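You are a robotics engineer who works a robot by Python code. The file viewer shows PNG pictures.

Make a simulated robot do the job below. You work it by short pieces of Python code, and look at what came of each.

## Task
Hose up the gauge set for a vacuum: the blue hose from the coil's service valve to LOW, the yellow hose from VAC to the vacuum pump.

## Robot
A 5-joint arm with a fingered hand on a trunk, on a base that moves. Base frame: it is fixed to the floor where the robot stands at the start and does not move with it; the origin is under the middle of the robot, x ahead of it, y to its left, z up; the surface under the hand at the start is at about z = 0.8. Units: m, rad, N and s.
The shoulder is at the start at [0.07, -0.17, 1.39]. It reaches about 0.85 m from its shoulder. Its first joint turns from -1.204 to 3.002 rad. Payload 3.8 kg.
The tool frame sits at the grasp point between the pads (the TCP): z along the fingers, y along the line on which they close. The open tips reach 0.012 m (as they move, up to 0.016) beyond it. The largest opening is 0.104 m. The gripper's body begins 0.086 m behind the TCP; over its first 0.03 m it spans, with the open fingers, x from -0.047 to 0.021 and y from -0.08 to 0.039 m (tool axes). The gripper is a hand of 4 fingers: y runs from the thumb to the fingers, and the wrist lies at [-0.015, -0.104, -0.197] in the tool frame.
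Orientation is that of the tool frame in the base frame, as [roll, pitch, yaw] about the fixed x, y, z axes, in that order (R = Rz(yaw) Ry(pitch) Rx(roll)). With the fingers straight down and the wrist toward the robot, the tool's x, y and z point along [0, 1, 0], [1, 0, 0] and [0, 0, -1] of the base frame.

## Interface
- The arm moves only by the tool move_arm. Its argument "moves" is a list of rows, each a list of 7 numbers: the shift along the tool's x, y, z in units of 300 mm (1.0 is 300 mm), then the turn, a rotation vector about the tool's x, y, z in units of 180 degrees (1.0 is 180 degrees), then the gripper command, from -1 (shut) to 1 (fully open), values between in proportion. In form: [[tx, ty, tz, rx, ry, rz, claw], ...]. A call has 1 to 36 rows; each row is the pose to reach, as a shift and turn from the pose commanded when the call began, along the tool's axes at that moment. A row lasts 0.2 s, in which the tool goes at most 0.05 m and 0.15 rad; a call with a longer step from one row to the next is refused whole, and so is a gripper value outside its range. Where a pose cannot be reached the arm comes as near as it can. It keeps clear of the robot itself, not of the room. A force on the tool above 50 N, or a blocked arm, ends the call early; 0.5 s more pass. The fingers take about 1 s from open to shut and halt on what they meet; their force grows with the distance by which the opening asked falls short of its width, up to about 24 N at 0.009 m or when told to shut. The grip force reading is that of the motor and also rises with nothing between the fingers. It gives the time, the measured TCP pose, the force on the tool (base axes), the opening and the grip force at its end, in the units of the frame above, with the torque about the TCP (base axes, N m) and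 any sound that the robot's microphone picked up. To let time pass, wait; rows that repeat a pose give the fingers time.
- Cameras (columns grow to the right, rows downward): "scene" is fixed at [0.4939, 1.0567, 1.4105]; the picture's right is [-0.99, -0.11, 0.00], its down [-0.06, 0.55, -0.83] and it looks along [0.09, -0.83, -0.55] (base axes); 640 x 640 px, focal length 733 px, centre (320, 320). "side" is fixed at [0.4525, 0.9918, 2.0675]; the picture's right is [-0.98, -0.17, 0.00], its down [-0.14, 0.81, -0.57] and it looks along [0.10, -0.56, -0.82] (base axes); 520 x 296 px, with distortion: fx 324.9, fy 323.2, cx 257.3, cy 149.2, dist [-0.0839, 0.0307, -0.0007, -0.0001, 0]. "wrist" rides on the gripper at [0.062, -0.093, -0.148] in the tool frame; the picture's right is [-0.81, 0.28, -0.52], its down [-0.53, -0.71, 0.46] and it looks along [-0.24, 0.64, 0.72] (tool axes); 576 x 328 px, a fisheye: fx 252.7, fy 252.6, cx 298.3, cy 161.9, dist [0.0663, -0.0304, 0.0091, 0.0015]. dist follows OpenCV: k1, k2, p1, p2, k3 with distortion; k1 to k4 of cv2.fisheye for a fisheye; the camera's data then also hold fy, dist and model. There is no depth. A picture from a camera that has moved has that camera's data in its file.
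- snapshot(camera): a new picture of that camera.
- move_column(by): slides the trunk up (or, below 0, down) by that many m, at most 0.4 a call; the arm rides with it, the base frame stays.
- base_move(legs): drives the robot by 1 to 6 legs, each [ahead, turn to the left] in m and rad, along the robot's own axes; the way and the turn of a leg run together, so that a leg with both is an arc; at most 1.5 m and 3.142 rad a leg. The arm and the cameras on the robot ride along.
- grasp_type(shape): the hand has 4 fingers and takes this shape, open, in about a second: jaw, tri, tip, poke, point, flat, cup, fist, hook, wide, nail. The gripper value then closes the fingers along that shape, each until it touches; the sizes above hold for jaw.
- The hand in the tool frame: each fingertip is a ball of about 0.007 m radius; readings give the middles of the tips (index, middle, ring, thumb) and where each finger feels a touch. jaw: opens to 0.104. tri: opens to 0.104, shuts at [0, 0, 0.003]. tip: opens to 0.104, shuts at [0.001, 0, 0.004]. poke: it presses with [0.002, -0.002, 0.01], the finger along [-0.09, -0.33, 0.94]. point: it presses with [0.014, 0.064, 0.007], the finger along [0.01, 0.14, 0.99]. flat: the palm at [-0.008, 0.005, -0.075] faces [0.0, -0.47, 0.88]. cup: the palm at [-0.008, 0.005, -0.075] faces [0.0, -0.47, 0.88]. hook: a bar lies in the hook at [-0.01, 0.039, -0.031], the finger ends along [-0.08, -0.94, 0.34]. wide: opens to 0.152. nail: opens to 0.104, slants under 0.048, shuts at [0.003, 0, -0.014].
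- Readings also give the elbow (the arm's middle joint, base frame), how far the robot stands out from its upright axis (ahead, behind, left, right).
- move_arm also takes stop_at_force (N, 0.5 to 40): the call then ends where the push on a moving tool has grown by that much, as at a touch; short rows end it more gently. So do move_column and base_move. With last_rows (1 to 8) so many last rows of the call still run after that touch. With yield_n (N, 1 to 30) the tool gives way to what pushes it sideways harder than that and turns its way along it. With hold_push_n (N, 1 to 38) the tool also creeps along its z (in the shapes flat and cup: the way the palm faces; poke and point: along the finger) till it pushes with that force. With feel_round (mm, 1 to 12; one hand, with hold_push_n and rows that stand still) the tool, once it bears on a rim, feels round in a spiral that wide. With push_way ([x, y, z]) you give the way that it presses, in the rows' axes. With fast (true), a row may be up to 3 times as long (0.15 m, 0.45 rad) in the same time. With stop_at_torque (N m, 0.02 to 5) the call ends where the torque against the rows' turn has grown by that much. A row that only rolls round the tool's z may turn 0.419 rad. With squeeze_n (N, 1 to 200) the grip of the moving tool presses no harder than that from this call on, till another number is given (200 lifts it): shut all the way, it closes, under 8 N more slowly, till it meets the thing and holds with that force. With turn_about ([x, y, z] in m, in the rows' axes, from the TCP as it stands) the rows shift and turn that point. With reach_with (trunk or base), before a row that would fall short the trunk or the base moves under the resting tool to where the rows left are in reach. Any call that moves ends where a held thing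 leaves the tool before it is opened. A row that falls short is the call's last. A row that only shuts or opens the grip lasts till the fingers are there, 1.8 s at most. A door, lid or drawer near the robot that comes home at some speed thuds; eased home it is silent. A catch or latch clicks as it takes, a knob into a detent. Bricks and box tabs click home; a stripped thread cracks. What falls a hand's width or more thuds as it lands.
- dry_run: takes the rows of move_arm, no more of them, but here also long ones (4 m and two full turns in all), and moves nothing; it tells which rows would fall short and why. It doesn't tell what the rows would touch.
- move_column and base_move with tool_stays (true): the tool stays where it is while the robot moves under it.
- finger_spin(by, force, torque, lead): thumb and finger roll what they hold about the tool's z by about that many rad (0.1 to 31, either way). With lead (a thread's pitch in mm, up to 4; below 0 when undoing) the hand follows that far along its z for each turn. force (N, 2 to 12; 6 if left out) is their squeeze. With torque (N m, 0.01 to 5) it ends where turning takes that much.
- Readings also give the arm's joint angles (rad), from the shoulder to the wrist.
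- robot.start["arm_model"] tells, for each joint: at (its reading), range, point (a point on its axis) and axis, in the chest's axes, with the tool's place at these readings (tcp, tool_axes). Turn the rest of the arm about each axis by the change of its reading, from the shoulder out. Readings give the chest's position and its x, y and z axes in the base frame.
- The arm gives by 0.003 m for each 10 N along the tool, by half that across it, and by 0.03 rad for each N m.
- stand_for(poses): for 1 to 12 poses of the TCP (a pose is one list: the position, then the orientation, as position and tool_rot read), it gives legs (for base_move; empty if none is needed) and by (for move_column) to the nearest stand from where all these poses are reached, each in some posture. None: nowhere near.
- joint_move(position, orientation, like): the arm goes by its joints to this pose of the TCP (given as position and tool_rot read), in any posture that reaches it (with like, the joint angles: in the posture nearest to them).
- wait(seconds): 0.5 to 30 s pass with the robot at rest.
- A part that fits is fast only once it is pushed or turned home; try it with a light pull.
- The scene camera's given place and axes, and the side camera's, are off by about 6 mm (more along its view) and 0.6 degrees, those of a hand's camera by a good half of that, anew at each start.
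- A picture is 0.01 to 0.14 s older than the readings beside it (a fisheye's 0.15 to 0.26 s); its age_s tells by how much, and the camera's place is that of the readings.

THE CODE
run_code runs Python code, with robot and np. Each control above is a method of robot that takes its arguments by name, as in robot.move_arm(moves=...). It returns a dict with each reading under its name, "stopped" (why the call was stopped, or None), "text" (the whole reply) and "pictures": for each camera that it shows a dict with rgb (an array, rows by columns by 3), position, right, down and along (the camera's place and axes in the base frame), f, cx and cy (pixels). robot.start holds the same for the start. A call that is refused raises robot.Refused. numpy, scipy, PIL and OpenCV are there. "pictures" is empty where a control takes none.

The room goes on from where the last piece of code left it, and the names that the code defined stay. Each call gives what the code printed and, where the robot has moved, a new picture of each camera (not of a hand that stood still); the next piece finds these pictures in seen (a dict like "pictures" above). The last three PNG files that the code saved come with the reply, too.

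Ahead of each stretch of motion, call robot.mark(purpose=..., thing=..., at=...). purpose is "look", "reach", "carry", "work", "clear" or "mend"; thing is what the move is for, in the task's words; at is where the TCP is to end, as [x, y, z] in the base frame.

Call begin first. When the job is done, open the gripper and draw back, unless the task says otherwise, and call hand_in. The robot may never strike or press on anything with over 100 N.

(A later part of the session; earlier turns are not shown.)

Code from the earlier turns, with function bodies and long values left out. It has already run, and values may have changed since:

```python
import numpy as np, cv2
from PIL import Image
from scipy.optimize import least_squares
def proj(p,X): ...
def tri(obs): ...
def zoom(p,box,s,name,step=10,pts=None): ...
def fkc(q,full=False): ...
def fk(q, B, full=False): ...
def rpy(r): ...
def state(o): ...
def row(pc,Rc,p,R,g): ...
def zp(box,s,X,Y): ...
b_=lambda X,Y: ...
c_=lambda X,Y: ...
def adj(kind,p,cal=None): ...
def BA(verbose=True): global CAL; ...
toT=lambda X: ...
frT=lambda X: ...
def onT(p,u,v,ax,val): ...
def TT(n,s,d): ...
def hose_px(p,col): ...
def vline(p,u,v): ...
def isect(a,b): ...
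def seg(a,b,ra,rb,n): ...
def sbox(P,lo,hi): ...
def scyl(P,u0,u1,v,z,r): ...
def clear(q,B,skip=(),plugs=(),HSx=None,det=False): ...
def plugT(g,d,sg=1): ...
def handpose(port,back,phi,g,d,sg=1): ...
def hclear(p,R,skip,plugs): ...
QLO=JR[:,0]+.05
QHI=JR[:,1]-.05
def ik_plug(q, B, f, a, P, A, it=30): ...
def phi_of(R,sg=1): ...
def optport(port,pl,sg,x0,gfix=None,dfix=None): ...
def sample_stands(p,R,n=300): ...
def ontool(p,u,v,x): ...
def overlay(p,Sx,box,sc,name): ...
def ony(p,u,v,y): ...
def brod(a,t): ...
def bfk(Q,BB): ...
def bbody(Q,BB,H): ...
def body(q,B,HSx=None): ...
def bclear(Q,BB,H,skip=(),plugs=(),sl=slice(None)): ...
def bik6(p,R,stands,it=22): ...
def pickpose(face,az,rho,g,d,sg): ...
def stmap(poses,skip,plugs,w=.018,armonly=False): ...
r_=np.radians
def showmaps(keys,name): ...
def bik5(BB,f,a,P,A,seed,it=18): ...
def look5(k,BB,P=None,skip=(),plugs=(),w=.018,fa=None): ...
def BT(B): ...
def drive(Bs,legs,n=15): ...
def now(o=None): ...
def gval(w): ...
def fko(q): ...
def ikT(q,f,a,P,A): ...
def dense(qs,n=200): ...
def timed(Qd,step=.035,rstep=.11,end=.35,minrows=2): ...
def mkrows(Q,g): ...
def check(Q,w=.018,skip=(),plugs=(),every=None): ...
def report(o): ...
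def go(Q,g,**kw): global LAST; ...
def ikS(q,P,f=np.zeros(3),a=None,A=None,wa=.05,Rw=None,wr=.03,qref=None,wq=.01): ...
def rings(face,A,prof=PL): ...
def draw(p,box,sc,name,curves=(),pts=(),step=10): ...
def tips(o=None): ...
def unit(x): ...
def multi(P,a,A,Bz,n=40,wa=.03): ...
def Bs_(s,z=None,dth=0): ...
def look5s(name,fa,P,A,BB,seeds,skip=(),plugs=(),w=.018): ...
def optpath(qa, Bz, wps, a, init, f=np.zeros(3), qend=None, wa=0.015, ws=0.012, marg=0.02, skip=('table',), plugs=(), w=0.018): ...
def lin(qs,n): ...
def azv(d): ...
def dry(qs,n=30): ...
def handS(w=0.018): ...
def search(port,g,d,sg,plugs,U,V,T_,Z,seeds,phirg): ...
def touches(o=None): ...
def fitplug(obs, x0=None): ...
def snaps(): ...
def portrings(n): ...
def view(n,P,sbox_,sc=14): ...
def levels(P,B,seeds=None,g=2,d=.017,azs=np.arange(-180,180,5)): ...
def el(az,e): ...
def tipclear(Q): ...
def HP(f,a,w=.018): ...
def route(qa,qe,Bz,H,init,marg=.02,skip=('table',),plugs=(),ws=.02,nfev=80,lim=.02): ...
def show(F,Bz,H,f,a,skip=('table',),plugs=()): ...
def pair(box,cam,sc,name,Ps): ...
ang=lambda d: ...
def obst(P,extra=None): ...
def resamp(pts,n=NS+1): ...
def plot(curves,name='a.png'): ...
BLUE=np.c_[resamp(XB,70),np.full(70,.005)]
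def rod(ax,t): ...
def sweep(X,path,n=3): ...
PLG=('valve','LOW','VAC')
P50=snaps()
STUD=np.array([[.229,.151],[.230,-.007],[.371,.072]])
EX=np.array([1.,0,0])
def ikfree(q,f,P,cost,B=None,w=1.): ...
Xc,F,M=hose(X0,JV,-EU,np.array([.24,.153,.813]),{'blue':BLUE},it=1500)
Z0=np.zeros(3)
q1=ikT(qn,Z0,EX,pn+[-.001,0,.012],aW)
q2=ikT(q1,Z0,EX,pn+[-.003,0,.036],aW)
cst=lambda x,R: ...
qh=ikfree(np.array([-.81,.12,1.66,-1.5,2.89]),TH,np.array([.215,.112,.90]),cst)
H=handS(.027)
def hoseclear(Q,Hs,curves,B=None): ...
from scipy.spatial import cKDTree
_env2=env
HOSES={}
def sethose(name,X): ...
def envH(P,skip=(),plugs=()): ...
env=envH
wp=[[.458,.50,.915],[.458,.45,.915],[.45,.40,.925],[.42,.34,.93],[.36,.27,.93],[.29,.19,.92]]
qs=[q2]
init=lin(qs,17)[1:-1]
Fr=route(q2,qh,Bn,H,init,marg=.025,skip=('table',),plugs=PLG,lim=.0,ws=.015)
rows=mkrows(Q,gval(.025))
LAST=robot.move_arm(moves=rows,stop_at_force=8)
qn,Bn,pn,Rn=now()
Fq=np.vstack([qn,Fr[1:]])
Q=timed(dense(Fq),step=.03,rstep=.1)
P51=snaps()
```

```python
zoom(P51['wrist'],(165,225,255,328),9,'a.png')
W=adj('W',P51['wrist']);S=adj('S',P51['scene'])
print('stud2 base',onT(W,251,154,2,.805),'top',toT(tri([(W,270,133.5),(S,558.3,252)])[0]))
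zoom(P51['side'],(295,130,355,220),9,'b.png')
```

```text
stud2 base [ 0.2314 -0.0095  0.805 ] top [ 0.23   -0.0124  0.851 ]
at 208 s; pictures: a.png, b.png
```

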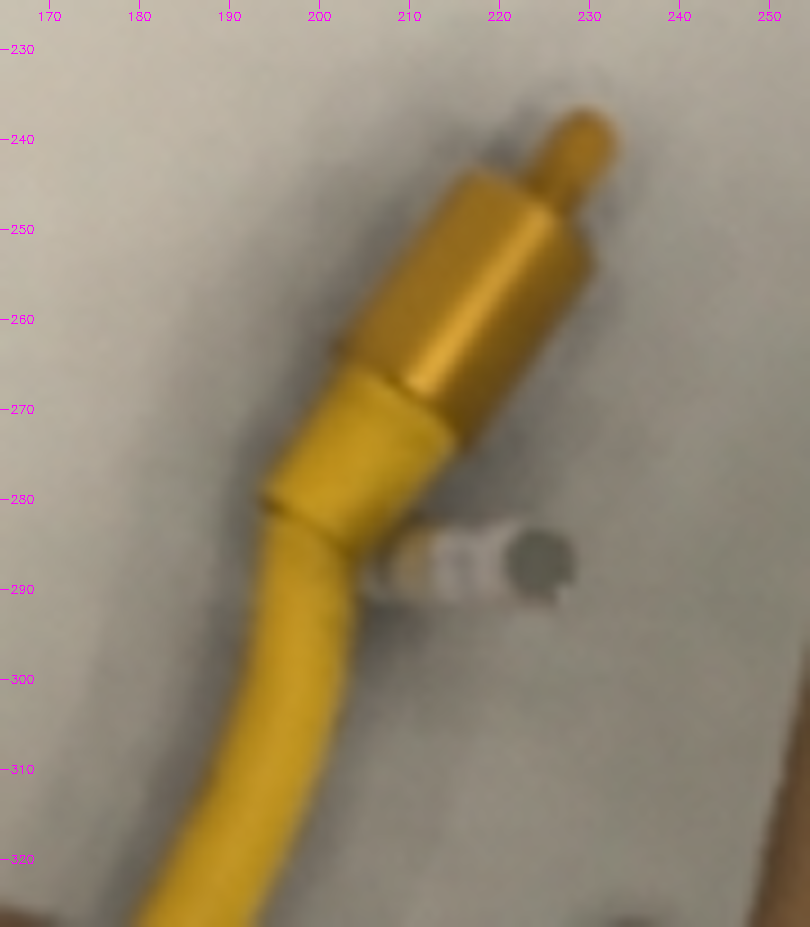

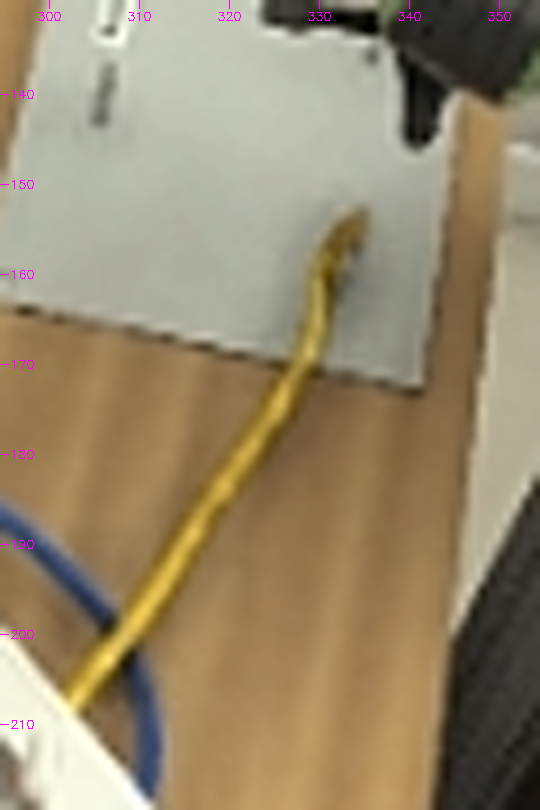

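```python
for n,px,z in (('tip',(231,237.5),.814),('face',(223.5,249),.814),('rear',(209,268.5),.814),('J',(199,283),.814),('studtop',(224.5,287),.853),('studbase',(206,288),.805),('h1',(198,300),.811),('h2',(193,313),.811),('h3',(186,327),.811)):
    print(n,onT(W,*px,2,z))
X,r=tri([(W,224.5,287),(S,566.7,303)]);print(toT(X),r)
```

```text
tip [0.2249 0.098  0.814 ]
face [0.2286 0.1116 0.814 ]
rear [0.2362 0.134  0.814 ]
J [0.241  0.1496 0.814 ]
studtop [0.2294 0.1497 0.853 ]
studbase [0.2314 0.1511 0.805 ]
h1 [0.2367 0.1644 0.811 ]
h2 [0.2377 0.1769 0.811 ]
h3 [0.2402 0.1908 0.811 ]
[0.2298 0.1498 0.8542] [array([-0.1,  0. ]), array([-0.,  0.])]
at 208 s; pictures: none, as the robot has not moved
```

```python
STUD[0]=[.2298,.150];STUD[1]=[.231,-.009]
J=np.array([.241,.1496,.8158]);TH=np.array([.0005,-.0212,.0032])
qn,Bn,pn,Rn=now()
def ikfo(q,f,P,cost):
    # as ikfree, tied to the last reading
    qn,Bn,pn,Rn=now();pf,Rf=fk(qn,Bn);Rd=Rn@Rf.T
    def res(x):
        p,R=fk(x,Bn);p=pn+Rd@(p-pf);R=Rd@R;return np.r_[(p+R@f-P)*1e3,cost(x,R)]
    return least_squares(res,np.clip(q,QLO+.01,QHI-.01),bounds=(QLO,QHI)).x
st=J+.042*azv(-150)
qa=ikfo(qn,TH,np.r_[st[:2],.86],cst);qb=ikfo(qa,TH,np.r_[st[:2],.829],cst)
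Q=timed(dense([qn,qa,qb]),step=.025)
check(Q,w=.03,skip=('yellow',),plugs=PLG,every=1)
robot.mark(purpose='reach',thing='free plug of the yellow hose',at=frT(fko(Q[-1])[0]).tolist())
go(Q,gval(.025));print(tips())
```

```text
[0.208 0.096 0.895] [-0.99  0.19  2.   -1.64  2.88] (0.0455, 'studs', 18)
    [0.203 0.103 0.88 ] [-0.95  0.16  1.94 -1.62  2.89] (0.0327, 'studs', 18)
    [0.2   0.108 0.86 ] [-0.9   0.14  1.85 -1.59  2.89] (0.0233, 'studs', 18)
    [0.199 0.109 0.843] [-0.87  0.13  1.78 -1.55  2.89] (0.0214, 'studs', 19)
    [0.2   0.108 0.832] [-0.85  0.13  1.73 -1.52  2.89] (0.0206, 'table', 0)
rows 5 min clear (0.0206, 'table', 0) at 4 end (0.0206, 'table', 0)
stopped: None | TCP_T [0.2002 0.1094 0.8313] F_T [-0.275  -0.3231  0.3   ] M_T [ 0.0108 -0.0092  0.01  ] w 0.0271 gf 0.0
fingertips: [[0.0076, 0.0197, 0.0038], [-0.0091, 0.0194, 0.003], [-0.0251, -0.007, -0.0547], [0.0005, -0.0212, 0.0032]]
joint angles: [-0.841, 0.131, 0.0, 1.728, 0.0, -1.527, 2.885]
joints allow a turn about the tool's z of: [0.0, 0.0]
err mm [ 0.5062  1.4192 -0.9244] rot deg [-0.0654 -0.1011 -0.0204]
[[0.2029 0.0886 0.827 ]
 [0.1868 0.0925 0.8289]
 [0.1809 0.121  0.8876]
 [0.2051 0.13   0.8281]]
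at 209 s; pictures: scene, wrist, side
```

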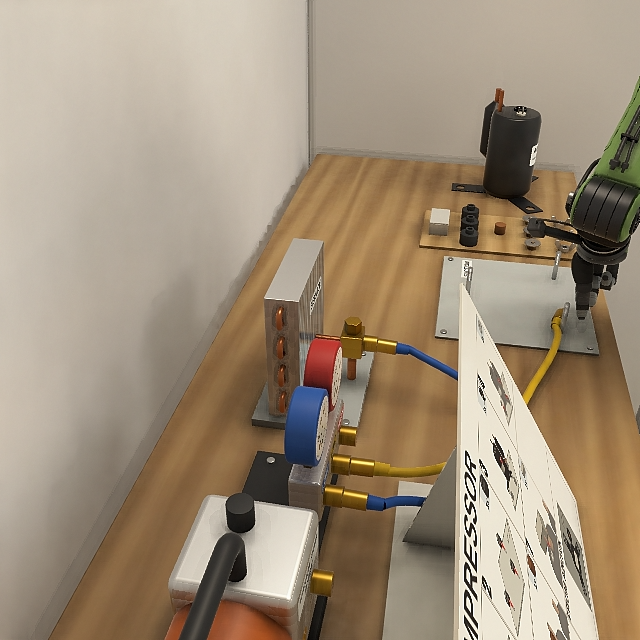

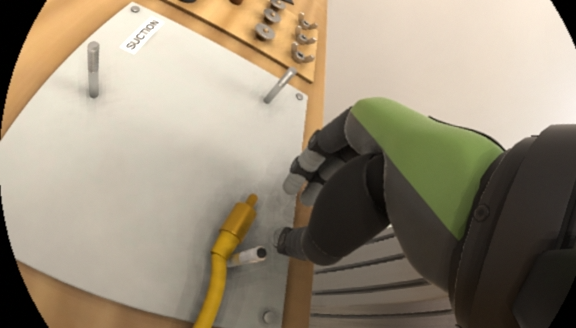

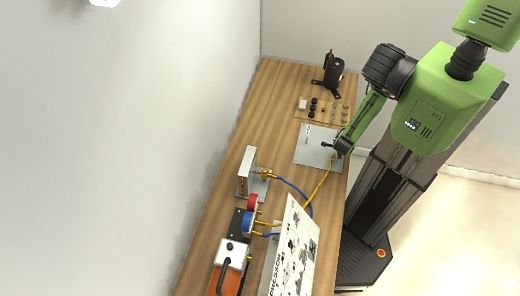

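```python
qn,Bn,pn,Rn=now()
W=adj('W',LAST['pictures']['wrist'])
print('check face',onT(W,245.5,206,2,.814),'J',onT(W,220,256,2,.814))
qs=[qn]
for az,z in ((-146,.820),(-138,.8165),(-125,.816),(-110,.816),(-95,.816),(-80,.816),(-68,.816)):
    P=J+.041*azv(az);P[2]=z;qs.append(ikfo(qs[-1],TH,P,cst))
Q=timed(dense(qs),step=.008,end=.7)
check(Q,w=.03,skip=('yellow','table'),plugs=PLG)
robot.mark(purpose='work',thing='free plug of the yellow hose',at=frT(fko(Q[-1])[0]).tolist())
go(Q,gval(.025),stop_at_force=4);print(tips())
P52=snaps();zoom(P52['wrist'],(180,160,340,328),6,'a.png')
```

```text
Traceback (most recent call last):
  File "code173", line 2, in <module>
    W=adj('W',LAST['pictures']['wrist'])
              ~~~~~~~~~~~~~~~~^^^^^^^^^
KeyError: 'wrist'
at 209 s; pictures: none, as the robot has not moved
```

```python
W=adj('W',seen['wrist'])
print('check face',onT(W,245.5,206,2,.814),'J',onT(W,220,256,2,.814))
assert np.linalg.norm(onT(W,220,256,2,.814)[:2]-J[:2])<.005
qs=[qn]
for az,z in ((-146,.820),(-138,.8165),(-125,.816),(-110,.816),(-95,.816),(-80,.816),(-68,.816)):
    P=J+.041*azv(az);P[2]=z;qs.append(ikfo(qs[-1],TH,P,cst))
Q=timed(dense(qs),step=.008,end=.7)
check(Q,w=.03,skip=('yellow','table'),plugs=PLG)
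robot.mark(purpose='work',thing='free plug of the yellow hose',at=frT(fko(Q[-1])[0]).tolist())
go(Q,gval(.025),stop_at_force=4);print(tips())
P52=snaps();zoom(P52['wrist'],(180,160,340,328),6,'a.png')
```

```text
check face [0.2314 0.1101 0.814 ] J [0.2415 0.15   0.814 ]
rows 9 min clear (0.0184, 'studs', 20) at 0 end (0.0339, 'studs', 21)
stopped: None | TCP_T [0.2538 0.0898 0.8174] F_T [0.59   0.1478 0.2   ] M_T [-0.0231  0.0383 -0.04  ] w 0.0271 gf 0.1
fingertips: [[0.0076, 0.0197, 0.0038], [-0.0091, 0.0194, 0.003], [-0.0251, -0.007, -0.0547], [0.0005, -0.0212, 0.0032]]
joint angles: [-0.81, 0.229, 0.0, 1.648, 0.0, -1.454, 2.859]
joints allow a turn about the tool's z of: [0.0, 0.0]
err mm [ 0.6722 -0.7813 -1.8059] rot deg [ 0.0859 -0.0346  0.1208]
[[0.2588 0.0693 0.8135]
 [0.2423 0.0718 0.8145]
 [0.2305 0.0998 0.8724]
 [0.257  0.1108 0.8142]]
at 212 s; pictures: scene, wrist, side, a.png
```

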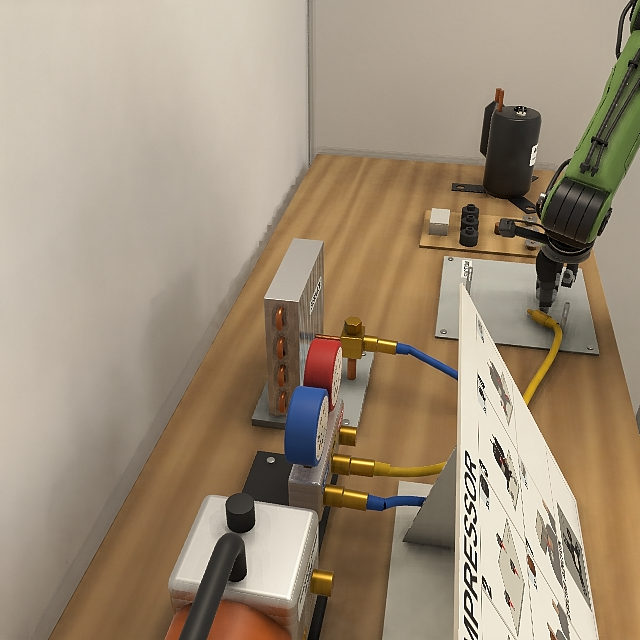

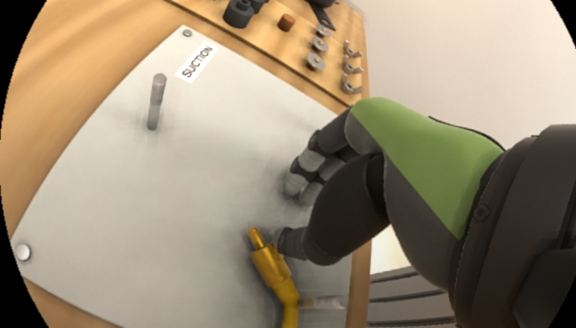

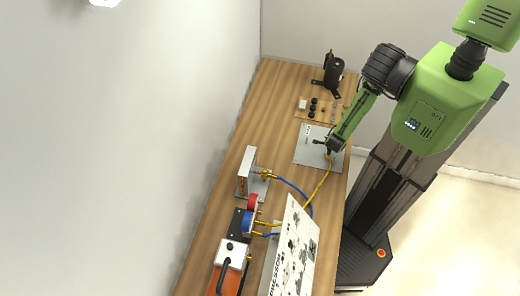

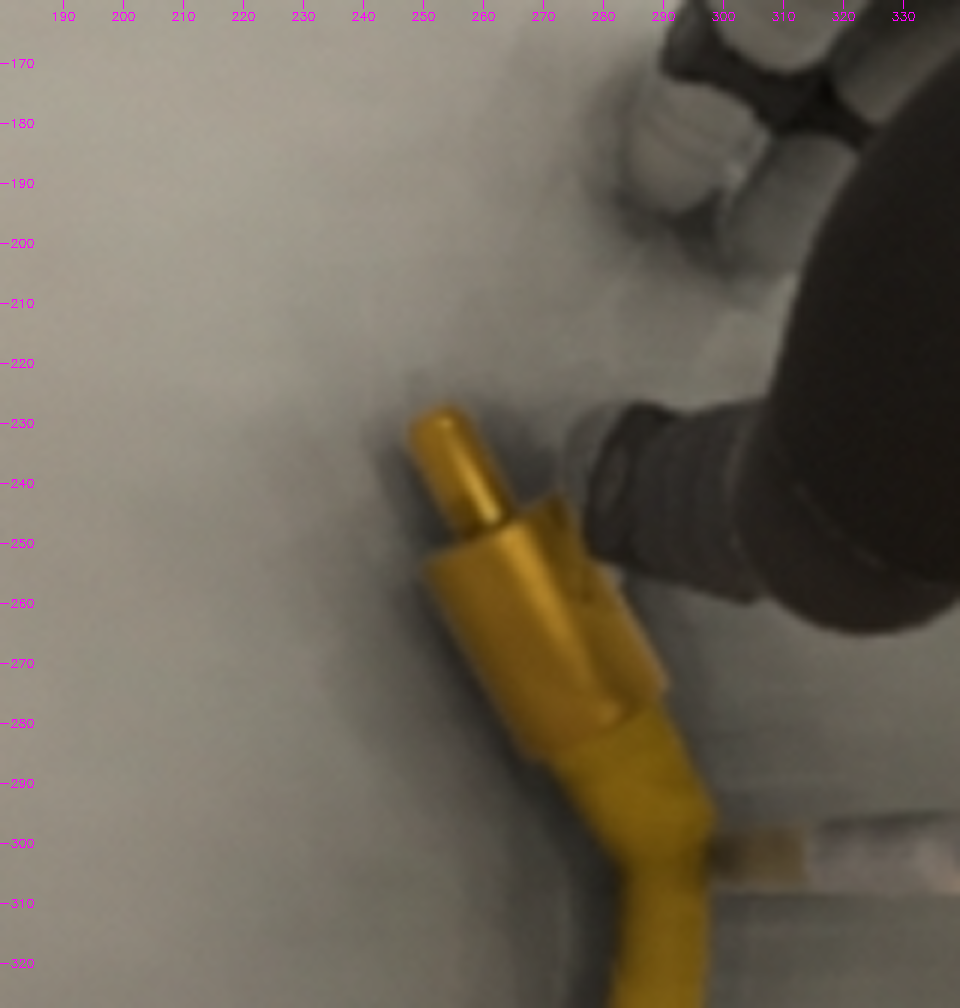

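```python
W=adj('W',P52['wrist'])
def plugpose(W,tip,face,rear,Jp):
    X=[onT(W,*p,2,.814) for p in (tip,face,rear,Jp)]
    d=X[0]-X[2];print('tip,face,rear,J',np.round(X,4).tolist(),'az',np.degrees(np.arctan2(d[1],d[0])));return X
X=plugpose(W,(251,229),(261,248),(279,280),(291,300))
print(onT(W,290,325,2,.811))
zoom(P52['scene'],(500,240,620,400),6,'b.png')
```

```text
tip,face,rear,J [[0.2785, 0.1114, 0.814], [0.2683, 0.1212, 0.814], [0.2507, 0.138, 0.814], [0.239, 0.1489, 0.814]] az -43.72294444314542
[0.2345 0.1653 0.811 ]
at 212 s; pictures: b.png
```

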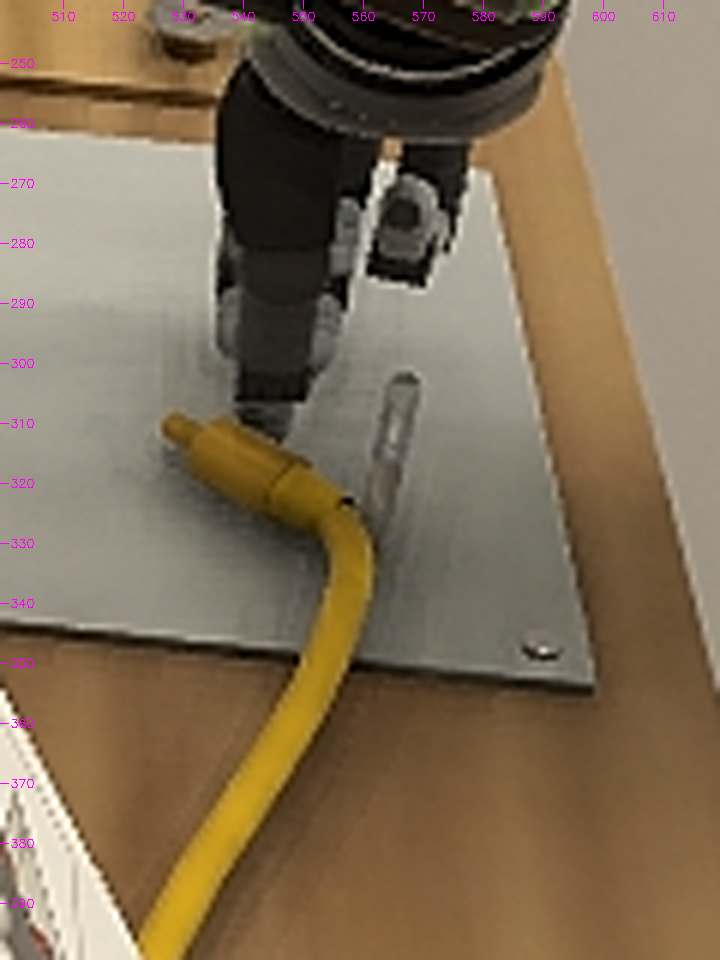

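```python
def drawhand(p,box,sc,name,H,pose=None,idx=None):
    qn,Bn,pn,Rn=now() if pose is None else pose
    zoom(p,box,sc,name,10);im=np.array(Image.open(name));x0,y0=box[:2]
    for i,s in enumerate(H):
        if idx is not None and i not in idx: continue
        X=frT(pn+Rn@s[:3]);uv=(proj(p,X)-[x0,y0]+.5)*sc;rr=p['f']*s[3]/np.linalg.norm(X-p['position'])*sc
        cv2.circle(im,tuple(int(x) for x in uv),int(rr),(0,255,0),1)
    Image.fromarray(im).save(name)
S=adj('S',P52['scene']);H=handS(.03)
for i,s in enumerate(H[:34]): print(i,np.round(s,4))
drawhand(S,(520,245,600,330),11,'a.png',H,idx=[0,9,18,27,28,29,30,31])
zoom(P52['scene'],(520,245,600,330),11,'b.png')
zoom(P50['scene'],(330,370,430,490),8,'c.png')
```

```text
0 [0.009 0.021 0.003 0.007]
1 [ 0.0095  0.029  -0.009   0.0075]
2 [ 0.01    0.0305 -0.018   0.0077]
3 [ 0.0105  0.032  -0.027   0.0078]
4 [ 0.011   0.0335 -0.036   0.008 ]
5 [ 0.011   0.0335 -0.036   0.009 ]
6 [ 0.0113  0.0324 -0.0517  0.0097]
7 [ 0.0117  0.0312 -0.0673  0.0103]
8 [ 0.012  0.03  -0.083  0.011]
9 [-0.009  0.021  0.003  0.007]
10 [-0.0095  0.035  -0.009   0.0075]
11 [-0.0103  0.0385 -0.0193  0.0077]
12 [-0.0112  0.042  -0.0297  0.0078]
13 [-0.012   0.0456 -0.04    0.008 ]
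14 [-0.012   0.0456 -0.04    0.009 ]
15 [-0.012   0.0404 -0.0543  0.0097]
16 [-0.012   0.0352 -0.0687  0.0103]
17 [-0.012  0.03  -0.083  0.011]
18 [ 0.    -0.021  0.002  0.008]
19 [ 0.     -0.0215 -0.012   0.0085]
20 [ 0.    -0.022 -0.026  0.009]
21 [ 0.     -0.0224 -0.04    0.0095]
22 [ 0.     -0.0229 -0.054   0.01  ]
23 [ 0.     -0.0229 -0.054   0.013 ]
24 [ 0.     -0.0246 -0.066   0.014 ]
25 [ 0.     -0.0263 -0.078   0.015 ]
26 [ 0.    -0.028 -0.09   0.016]
27 [-0.035  0.025 -0.08   0.011]
28 [-0.034   0.0275 -0.0575  0.0095]
29 [-0.033  0.03  -0.035  0.008]
30 [-0.028  0.002 -0.036  0.008]
31 [-0.025  -0.0075 -0.055   0.008 ]
32 [ 0.006  0.02  -0.09   0.016]
33 [ 0.0045  0.0012 -0.1     0.0173]
at 212 s; pictures: a.png, b.png, c.png
```

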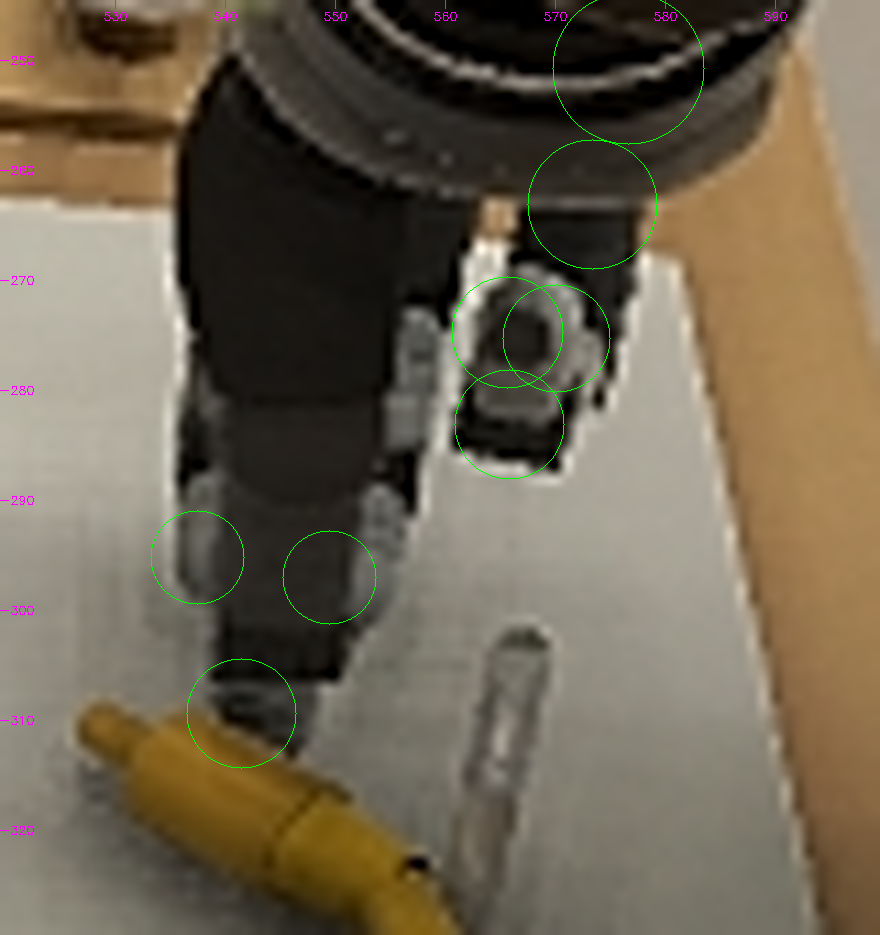

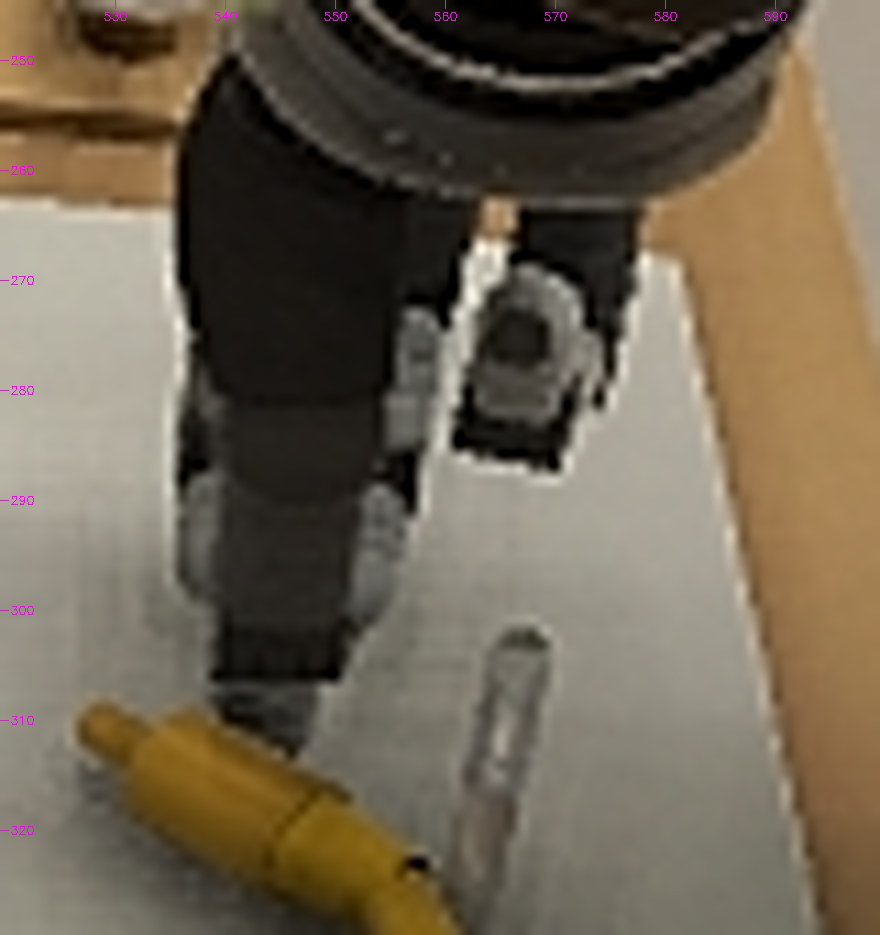

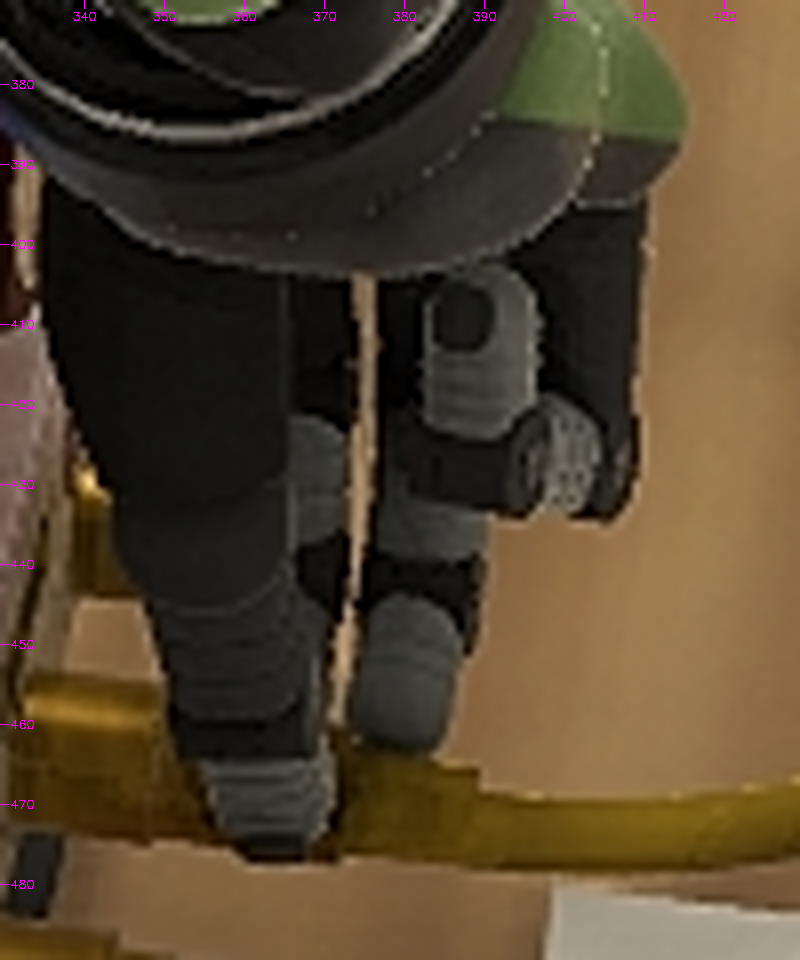

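```python
qn,Bn,pn,Rn=now();J=np.array([.239,.1489,.8155])
qs=[qn]
for az,R_ in ((-55,.041),(-42,.040),(-30,.040)):
    qs.append(ikfo(qs[-1],TH,J+R_*azv(az),cst))
Q=timed(dense(qs),step=.008,end=.7)
check(Q,w=.03,skip=('yellow','table'),plugs=PLG)
robot.mark(purpose='work',thing='free plug of the yellow hose',at=frT(fko(Q[-1])[0]).tolist())
o=go(Q,gval(.025),stop_at_force=4)
assert not o['stopped']
qn,Bn,pn,Rn=now()
cg=lambda x,R:[R[2,1]*30,(R[2,0]+np.sin(r_(2)))*30]
Pt=J+.036*azv(-9)
qs=[qn]
for P in (pn+[0,-.002,.012],pn+[.001,.004,.024],np.r_[(pn[:2]+Pt[:2])/2+[0,.005],.845],np.r_[Pt[:2],.843]):
    qs.append(ikfo(qs[-1],Z0,P,cg))
Q=timed(dense(qs),step=.014,end=.5)
check(Q,w=.03,skip=('table',),plugs=PLG,every=1)
robot.mark(purpose='reach',thing='free plug of the yellow hose',at=frT(fko(Q[-1])[0]).tolist())
go(Q,gval(.028));print(now()[3])
P53=snaps();zoom(P53['wrist'],(190,150,350,310),6,'a.png');zoom(P53['scene'],(490,250,600,370),8,'b.png')
```

```text
rows 4 min clear (0.0314, 'studs', 30) at 3 end (0.0314, 'studs', 30)
stopped: None | TCP_T [0.2699 0.1084 0.8204] F_T [-0.2349 -0.8215 -0.5   ] M_T [0. 0. 0.] w 0.0271 gf 0.0
fingertips: [[0.0076, 0.0197, 0.0038], [-0.0091, 0.0194, 0.003], [-0.0251, -0.007, -0.0547], [0.0005, -0.0212, 0.0032]]
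joint angles: [-0.764, 0.237, 0.0, 1.656, 0.0, -1.508, 2.848]
joints allow a turn about the tool's z of: [0.0, 0.0]
err mm [-0.6805  0.4732  1.6987] rot deg [-0.1821  0.2063 -0.1083]
    [0.269 0.105 0.827] [-0.79  0.25  1.69 -1.52  2.8 ] (0.0296, 'yellow', 18)
    [0.271 0.109 0.836] [-0.8   0.25  1.74 -1.54  2.79] (0.0316, 'yellow', 18)
    [0.271 0.115 0.846] [-0.8   0.25  1.77 -1.59  2.79] (0.0321, 'studs', 18)
    [0.272 0.127 0.845] [-0.78  0.24  1.78 -1.61  2.8 ] (0.0299, 'studs', 30)
    [0.273 0.136 0.844] [-0.76  0.23  1.78 -1.63  2.8 ] (0.0251, 'studs', 30)
    [0.275 0.143 0.843] [-0.73  0.23  1.77 -1.65  2.8 ] (0.0224, 'studs', 30)
rows 6 min clear (0.0224, 'studs', 30) at 5 end (0.0224, 'studs', 30)
stopped: None | TCP_T [0.2742 0.1416 0.8425] F_T [ 0.8696 -0.8329 -0.4   ] M_T [-0.0223  0.0283 -0.03  ] w 0.0272 gf 0.0
fingertips: [[0.0089, 0.0205, 0.0042], [-0.0098, 0.0213, 0.0047], [-0.0251, -0.007, -0.0547], [0.0001, -0.0215, 0.0033]]
joint angles: [-0.737, 0.23, 0.0, 1.766, 0.0, -1.646, 2.805]
joints allow a turn about the tool's z of: [0.0, 0.0]
err mm [-0.3335 -1.6197 -0.5   ] rot deg [-0.0614 -0.2764  0.0918]
[[ 0.9948 -0.0975 -0.0299]
 [-0.0975 -0.9952  0.0023]
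 [-0.03    0.0006 -0.9995]]
at 215 s; pictures: scene, wrist, side, a.png, b.png
```

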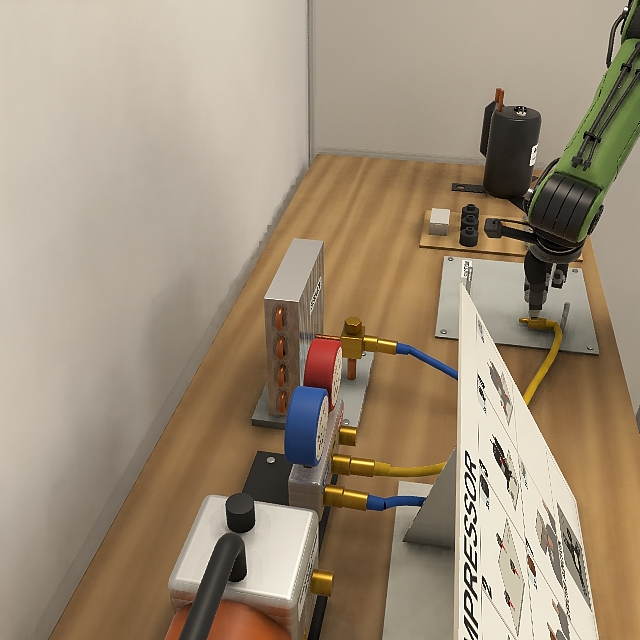

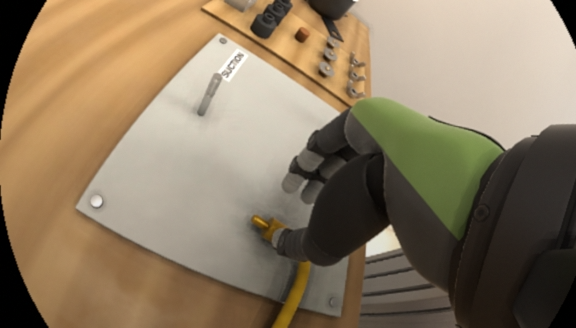

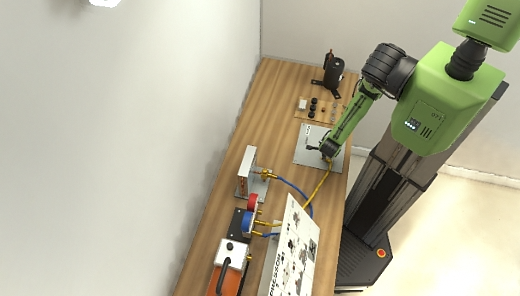

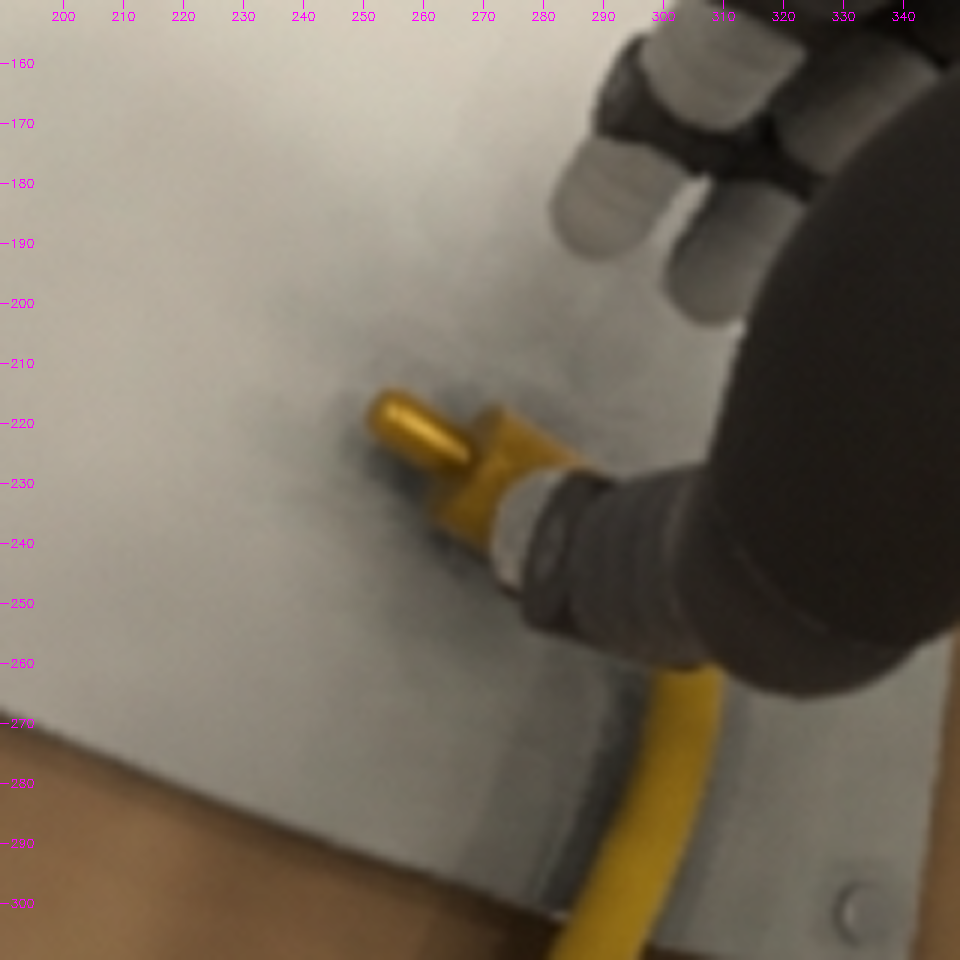

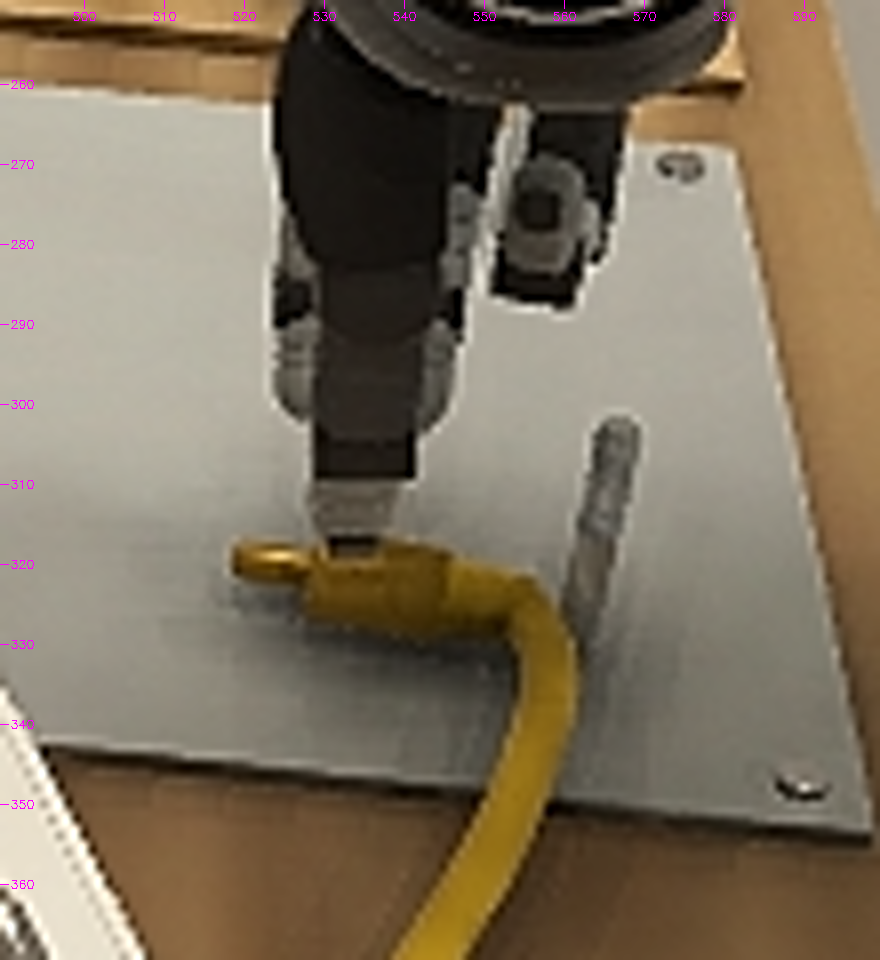

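```python
W=adj('W',P53['wrist']);S=adj('S',P53['scene'])
qn,Bn,pn,Rn=now()
tipP=onT(W,251.5,217,2,.814);faceP=onT(W,266.5,226,2,.814)
print(tipP,faceP,'az',np.degrees(np.arctan2(*(tipP-faceP)[1::-1])))
for n,w_,s_ in (('tip',(251.5,217),(518.6,319)),('face',(266.5,226),(528,321))):
    X,r=tri([(W,*w_),(S,*s_)]);print(n,toT(X),r)
print('scene J',onT(S,555,325.5,2,.814),'scene face',onT(S,528,321,2,.814))
print('face in tool',Rn.T@(faceP-pn))
# ring finger's lower rear corner seen by the scene camera (taken at its modelled v)
for px in ((561.3,287.5),(551,286.3),(565.5,281.5)): X=onT(S,*px,1,pn[1]-(.002 if px[0]<562 else .03));print(px,Rn.T@(X-pn))
```

```text
[0.2957 0.1466 0.814 ] [0.2815 0.1481 0.814 ] az -6.360662516577329
tip [0.2937 0.1469 0.816 ] [array([3.1, 0.7]), array([-1.7,  0.4])]
face [0.2796 0.1479 0.8148] [array([2.6, 0.4]), array([-1.4,  0.5])]
scene J [0.2391 0.1495 0.814 ] scene face [0.2774 0.145  0.814 ]
face in tool [ 0.0075 -0.0072  0.0283]
(561.3, 287.5) [-0.0349  0.0054 -0.0293]
(551, 286.3) [-0.0207  0.004  -0.0301]
(565.5, 281.5) [-0.0409  0.0341 -0.0239]
at 215 s; pictures: none, as the robot has not moved
```

```python
A=azv(-6);face=np.array([.2802,.1478,.814])
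Pt=face-.0055*A;Pt[2]=.818
qs=[qn,ikfo(qn,Z0,np.r_[Pt[:2],.836],cg)];qs.append(ikfo(qs[-1],Z0,Pt,cg))
Q=timed(dense(qs),step=.007,end=.7)
check(Q,w=.03,skip=('table','yellow'),plugs=PLG,every=1)
robot.mark(purpose='reach',thing='free plug of the yellow hose',at=frT(fko(Q[-1])[0]).tolist())
go(Q,gval(.028),stop_at_force=3);print(tips())
P54=snaps();zoom(P54['wrist'],(230,160,350,280),8,'a.png');zoom(P54['scene'],(500,265,590,355),10,'b.png')
```

```text
[0.275 0.146 0.84 ] [-0.72  0.23  1.75 -1.65  2.8 ] (0.0201, 'studs', 30)
    [0.275 0.149 0.835] [-0.7   0.22  1.73 -1.64  2.8 ] (0.016, 'studs', 30)
    [0.275 0.15  0.829] [-0.69  0.21  1.7  -1.63  2.8 ] (0.0119, 'studs', 30)
    [0.275 0.15  0.823] [-0.68  0.21  1.67 -1.61  2.81] (0.0086, 'studs', 30)
    [0.275 0.148 0.818] [-0.67  0.21  1.65 -1.6   2.81] (0.0069, 'studs', 30)
rows 5 min clear (0.0069, 'studs', 30) at 4 end (0.0069, 'studs', 30)
stopped: None | TCP_T [0.2741 0.1491 0.8185] F_T [-0.849  -0.6702  0.1   ] M_T [-0.0199 -0.0016 -0.02  ] w 0.0272 gf 0.0
fingertips: [[0.0089, 0.0205, 0.0042], [-0.0098, 0.0213, 0.0047], [-0.0251, -0.007, -0.0547], [0.0001, -0.0215, 0.0033]]
joint angles: [-0.674, 0.208, 0.0, 1.655, 0.0, -1.595, 2.808]
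joints allow a turn about the tool's z of: [0.0, 0.0]
err mm [-0.602  0.69   0.5  ] rot deg [ 0.3966  0.1289 -0.0113]
[[0.2802 0.1277 0.8138]
 [0.2616 0.1292 0.814 ]
 [0.2521 0.1585 0.8742]
 [0.2768 0.1704 0.8153]]
at 217 s; pictures: scene, wrist, side, a.png, b.png
```

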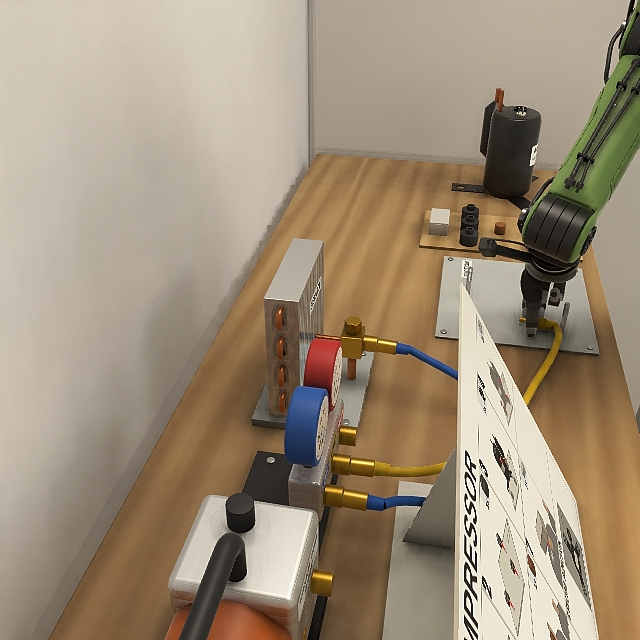

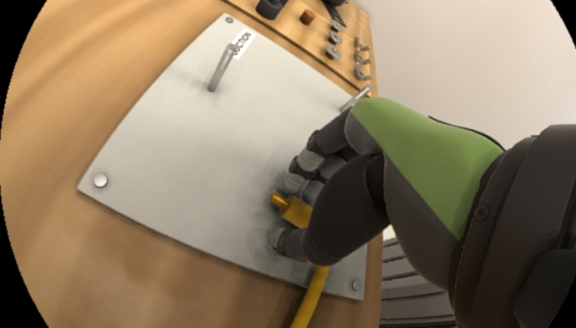

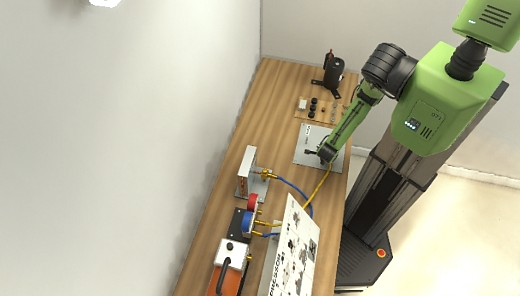

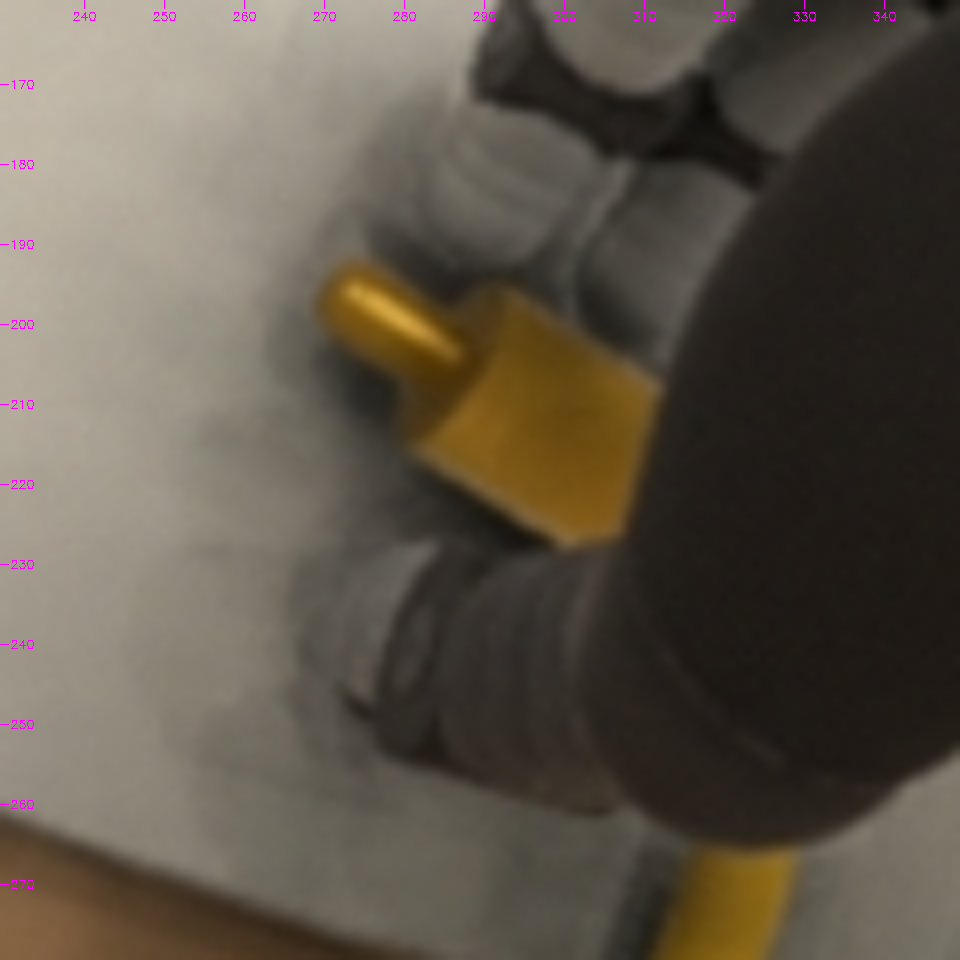

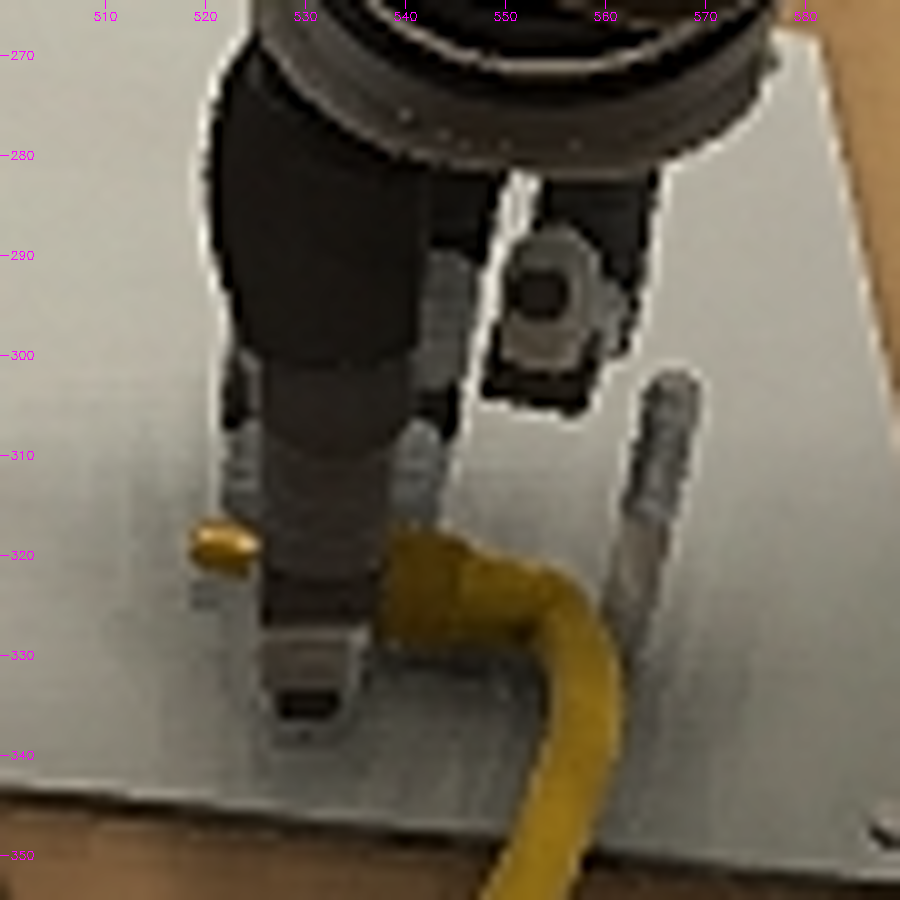

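```python
qn,Bn,pn,Rn=now()
Pt=pn+.015*azv(-6);Pt[2]=.8182
q1=ikfo(qn,Z0,Pt,cg)
robot.mark(purpose='work',thing='free plug of the yellow hose',at=frT(Pt).tolist())
LAST=robot.move_arm(moves=[[0,0,0,0,0,0,-1]],squeeze_n=4);report(LAST)
Q=timed(lin([qn,q1],20),step=.006,end=.7)
go(Q,-1,stop_at_force=5)
P55=snaps();zoom(P55['wrist'],(230,160,350,280),8,'a.png');zoom(P55['scene'],(500,265,590,355),10,'b.png')
```

```text
stopped: None | TCP_T [0.2741 0.1489 0.8187] F_T [ 0.6462 -0.5499  0.5   ] M_T [-0.0307  0.0076  0.02  ] w 0.0169 gf 3.6
mean force: [-0.01, -0.36, 0.27]
fingertips: [[0.0092, 0.0119, 0.0043], [-0.0096, 0.0148, 0.0025], [-0.0249, -0.0071, -0.0585], [0.0002, -0.0156, 0.0013]]
touch: [[0.0049, 0.0082, 0.0041], [-0.0093, 0.009, 0.0038], -, [0.0009, -0.0089, 0.002]]
joint angles: [-0.675, 0.208, 0.0, 1.656, 0.0, -1.595, 2.808]
joints allow a turn about the tool's z of: [0.0, 0.0]
stopped: None | TCP_T [0.2891 0.1481 0.8188] F_T [-0.8215  0.2349  1.7   ] M_T [ 0.0008 -0.01   -0.01  ] w 0.0132 gf 4.0
fingertips: [[0.0079, 0.0098, 0.0042], [-0.0084, 0.0139, 0.0043], [-0.0246, -0.0062, -0.0632], [0.0005, -0.015, 0.0031]]
touch: [[0.0044, 0.0056, 0.0041], [-0.0097, 0.0092, 0.0037], -, [0.0007, -0.009, 0.0025]]
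joint angles: [-0.658, 0.232, 0.0, 1.639, 0.0, -1.595, 2.782]
joints allow a turn about the tool's z of: [0.0, 0.0]
err mm [-0.2043  0.5571  0.5741] rot deg [ 0.0207 -0.0509 -0.2542]
at 219 s; pictures: scene, wrist, side, a.png, b.png
```

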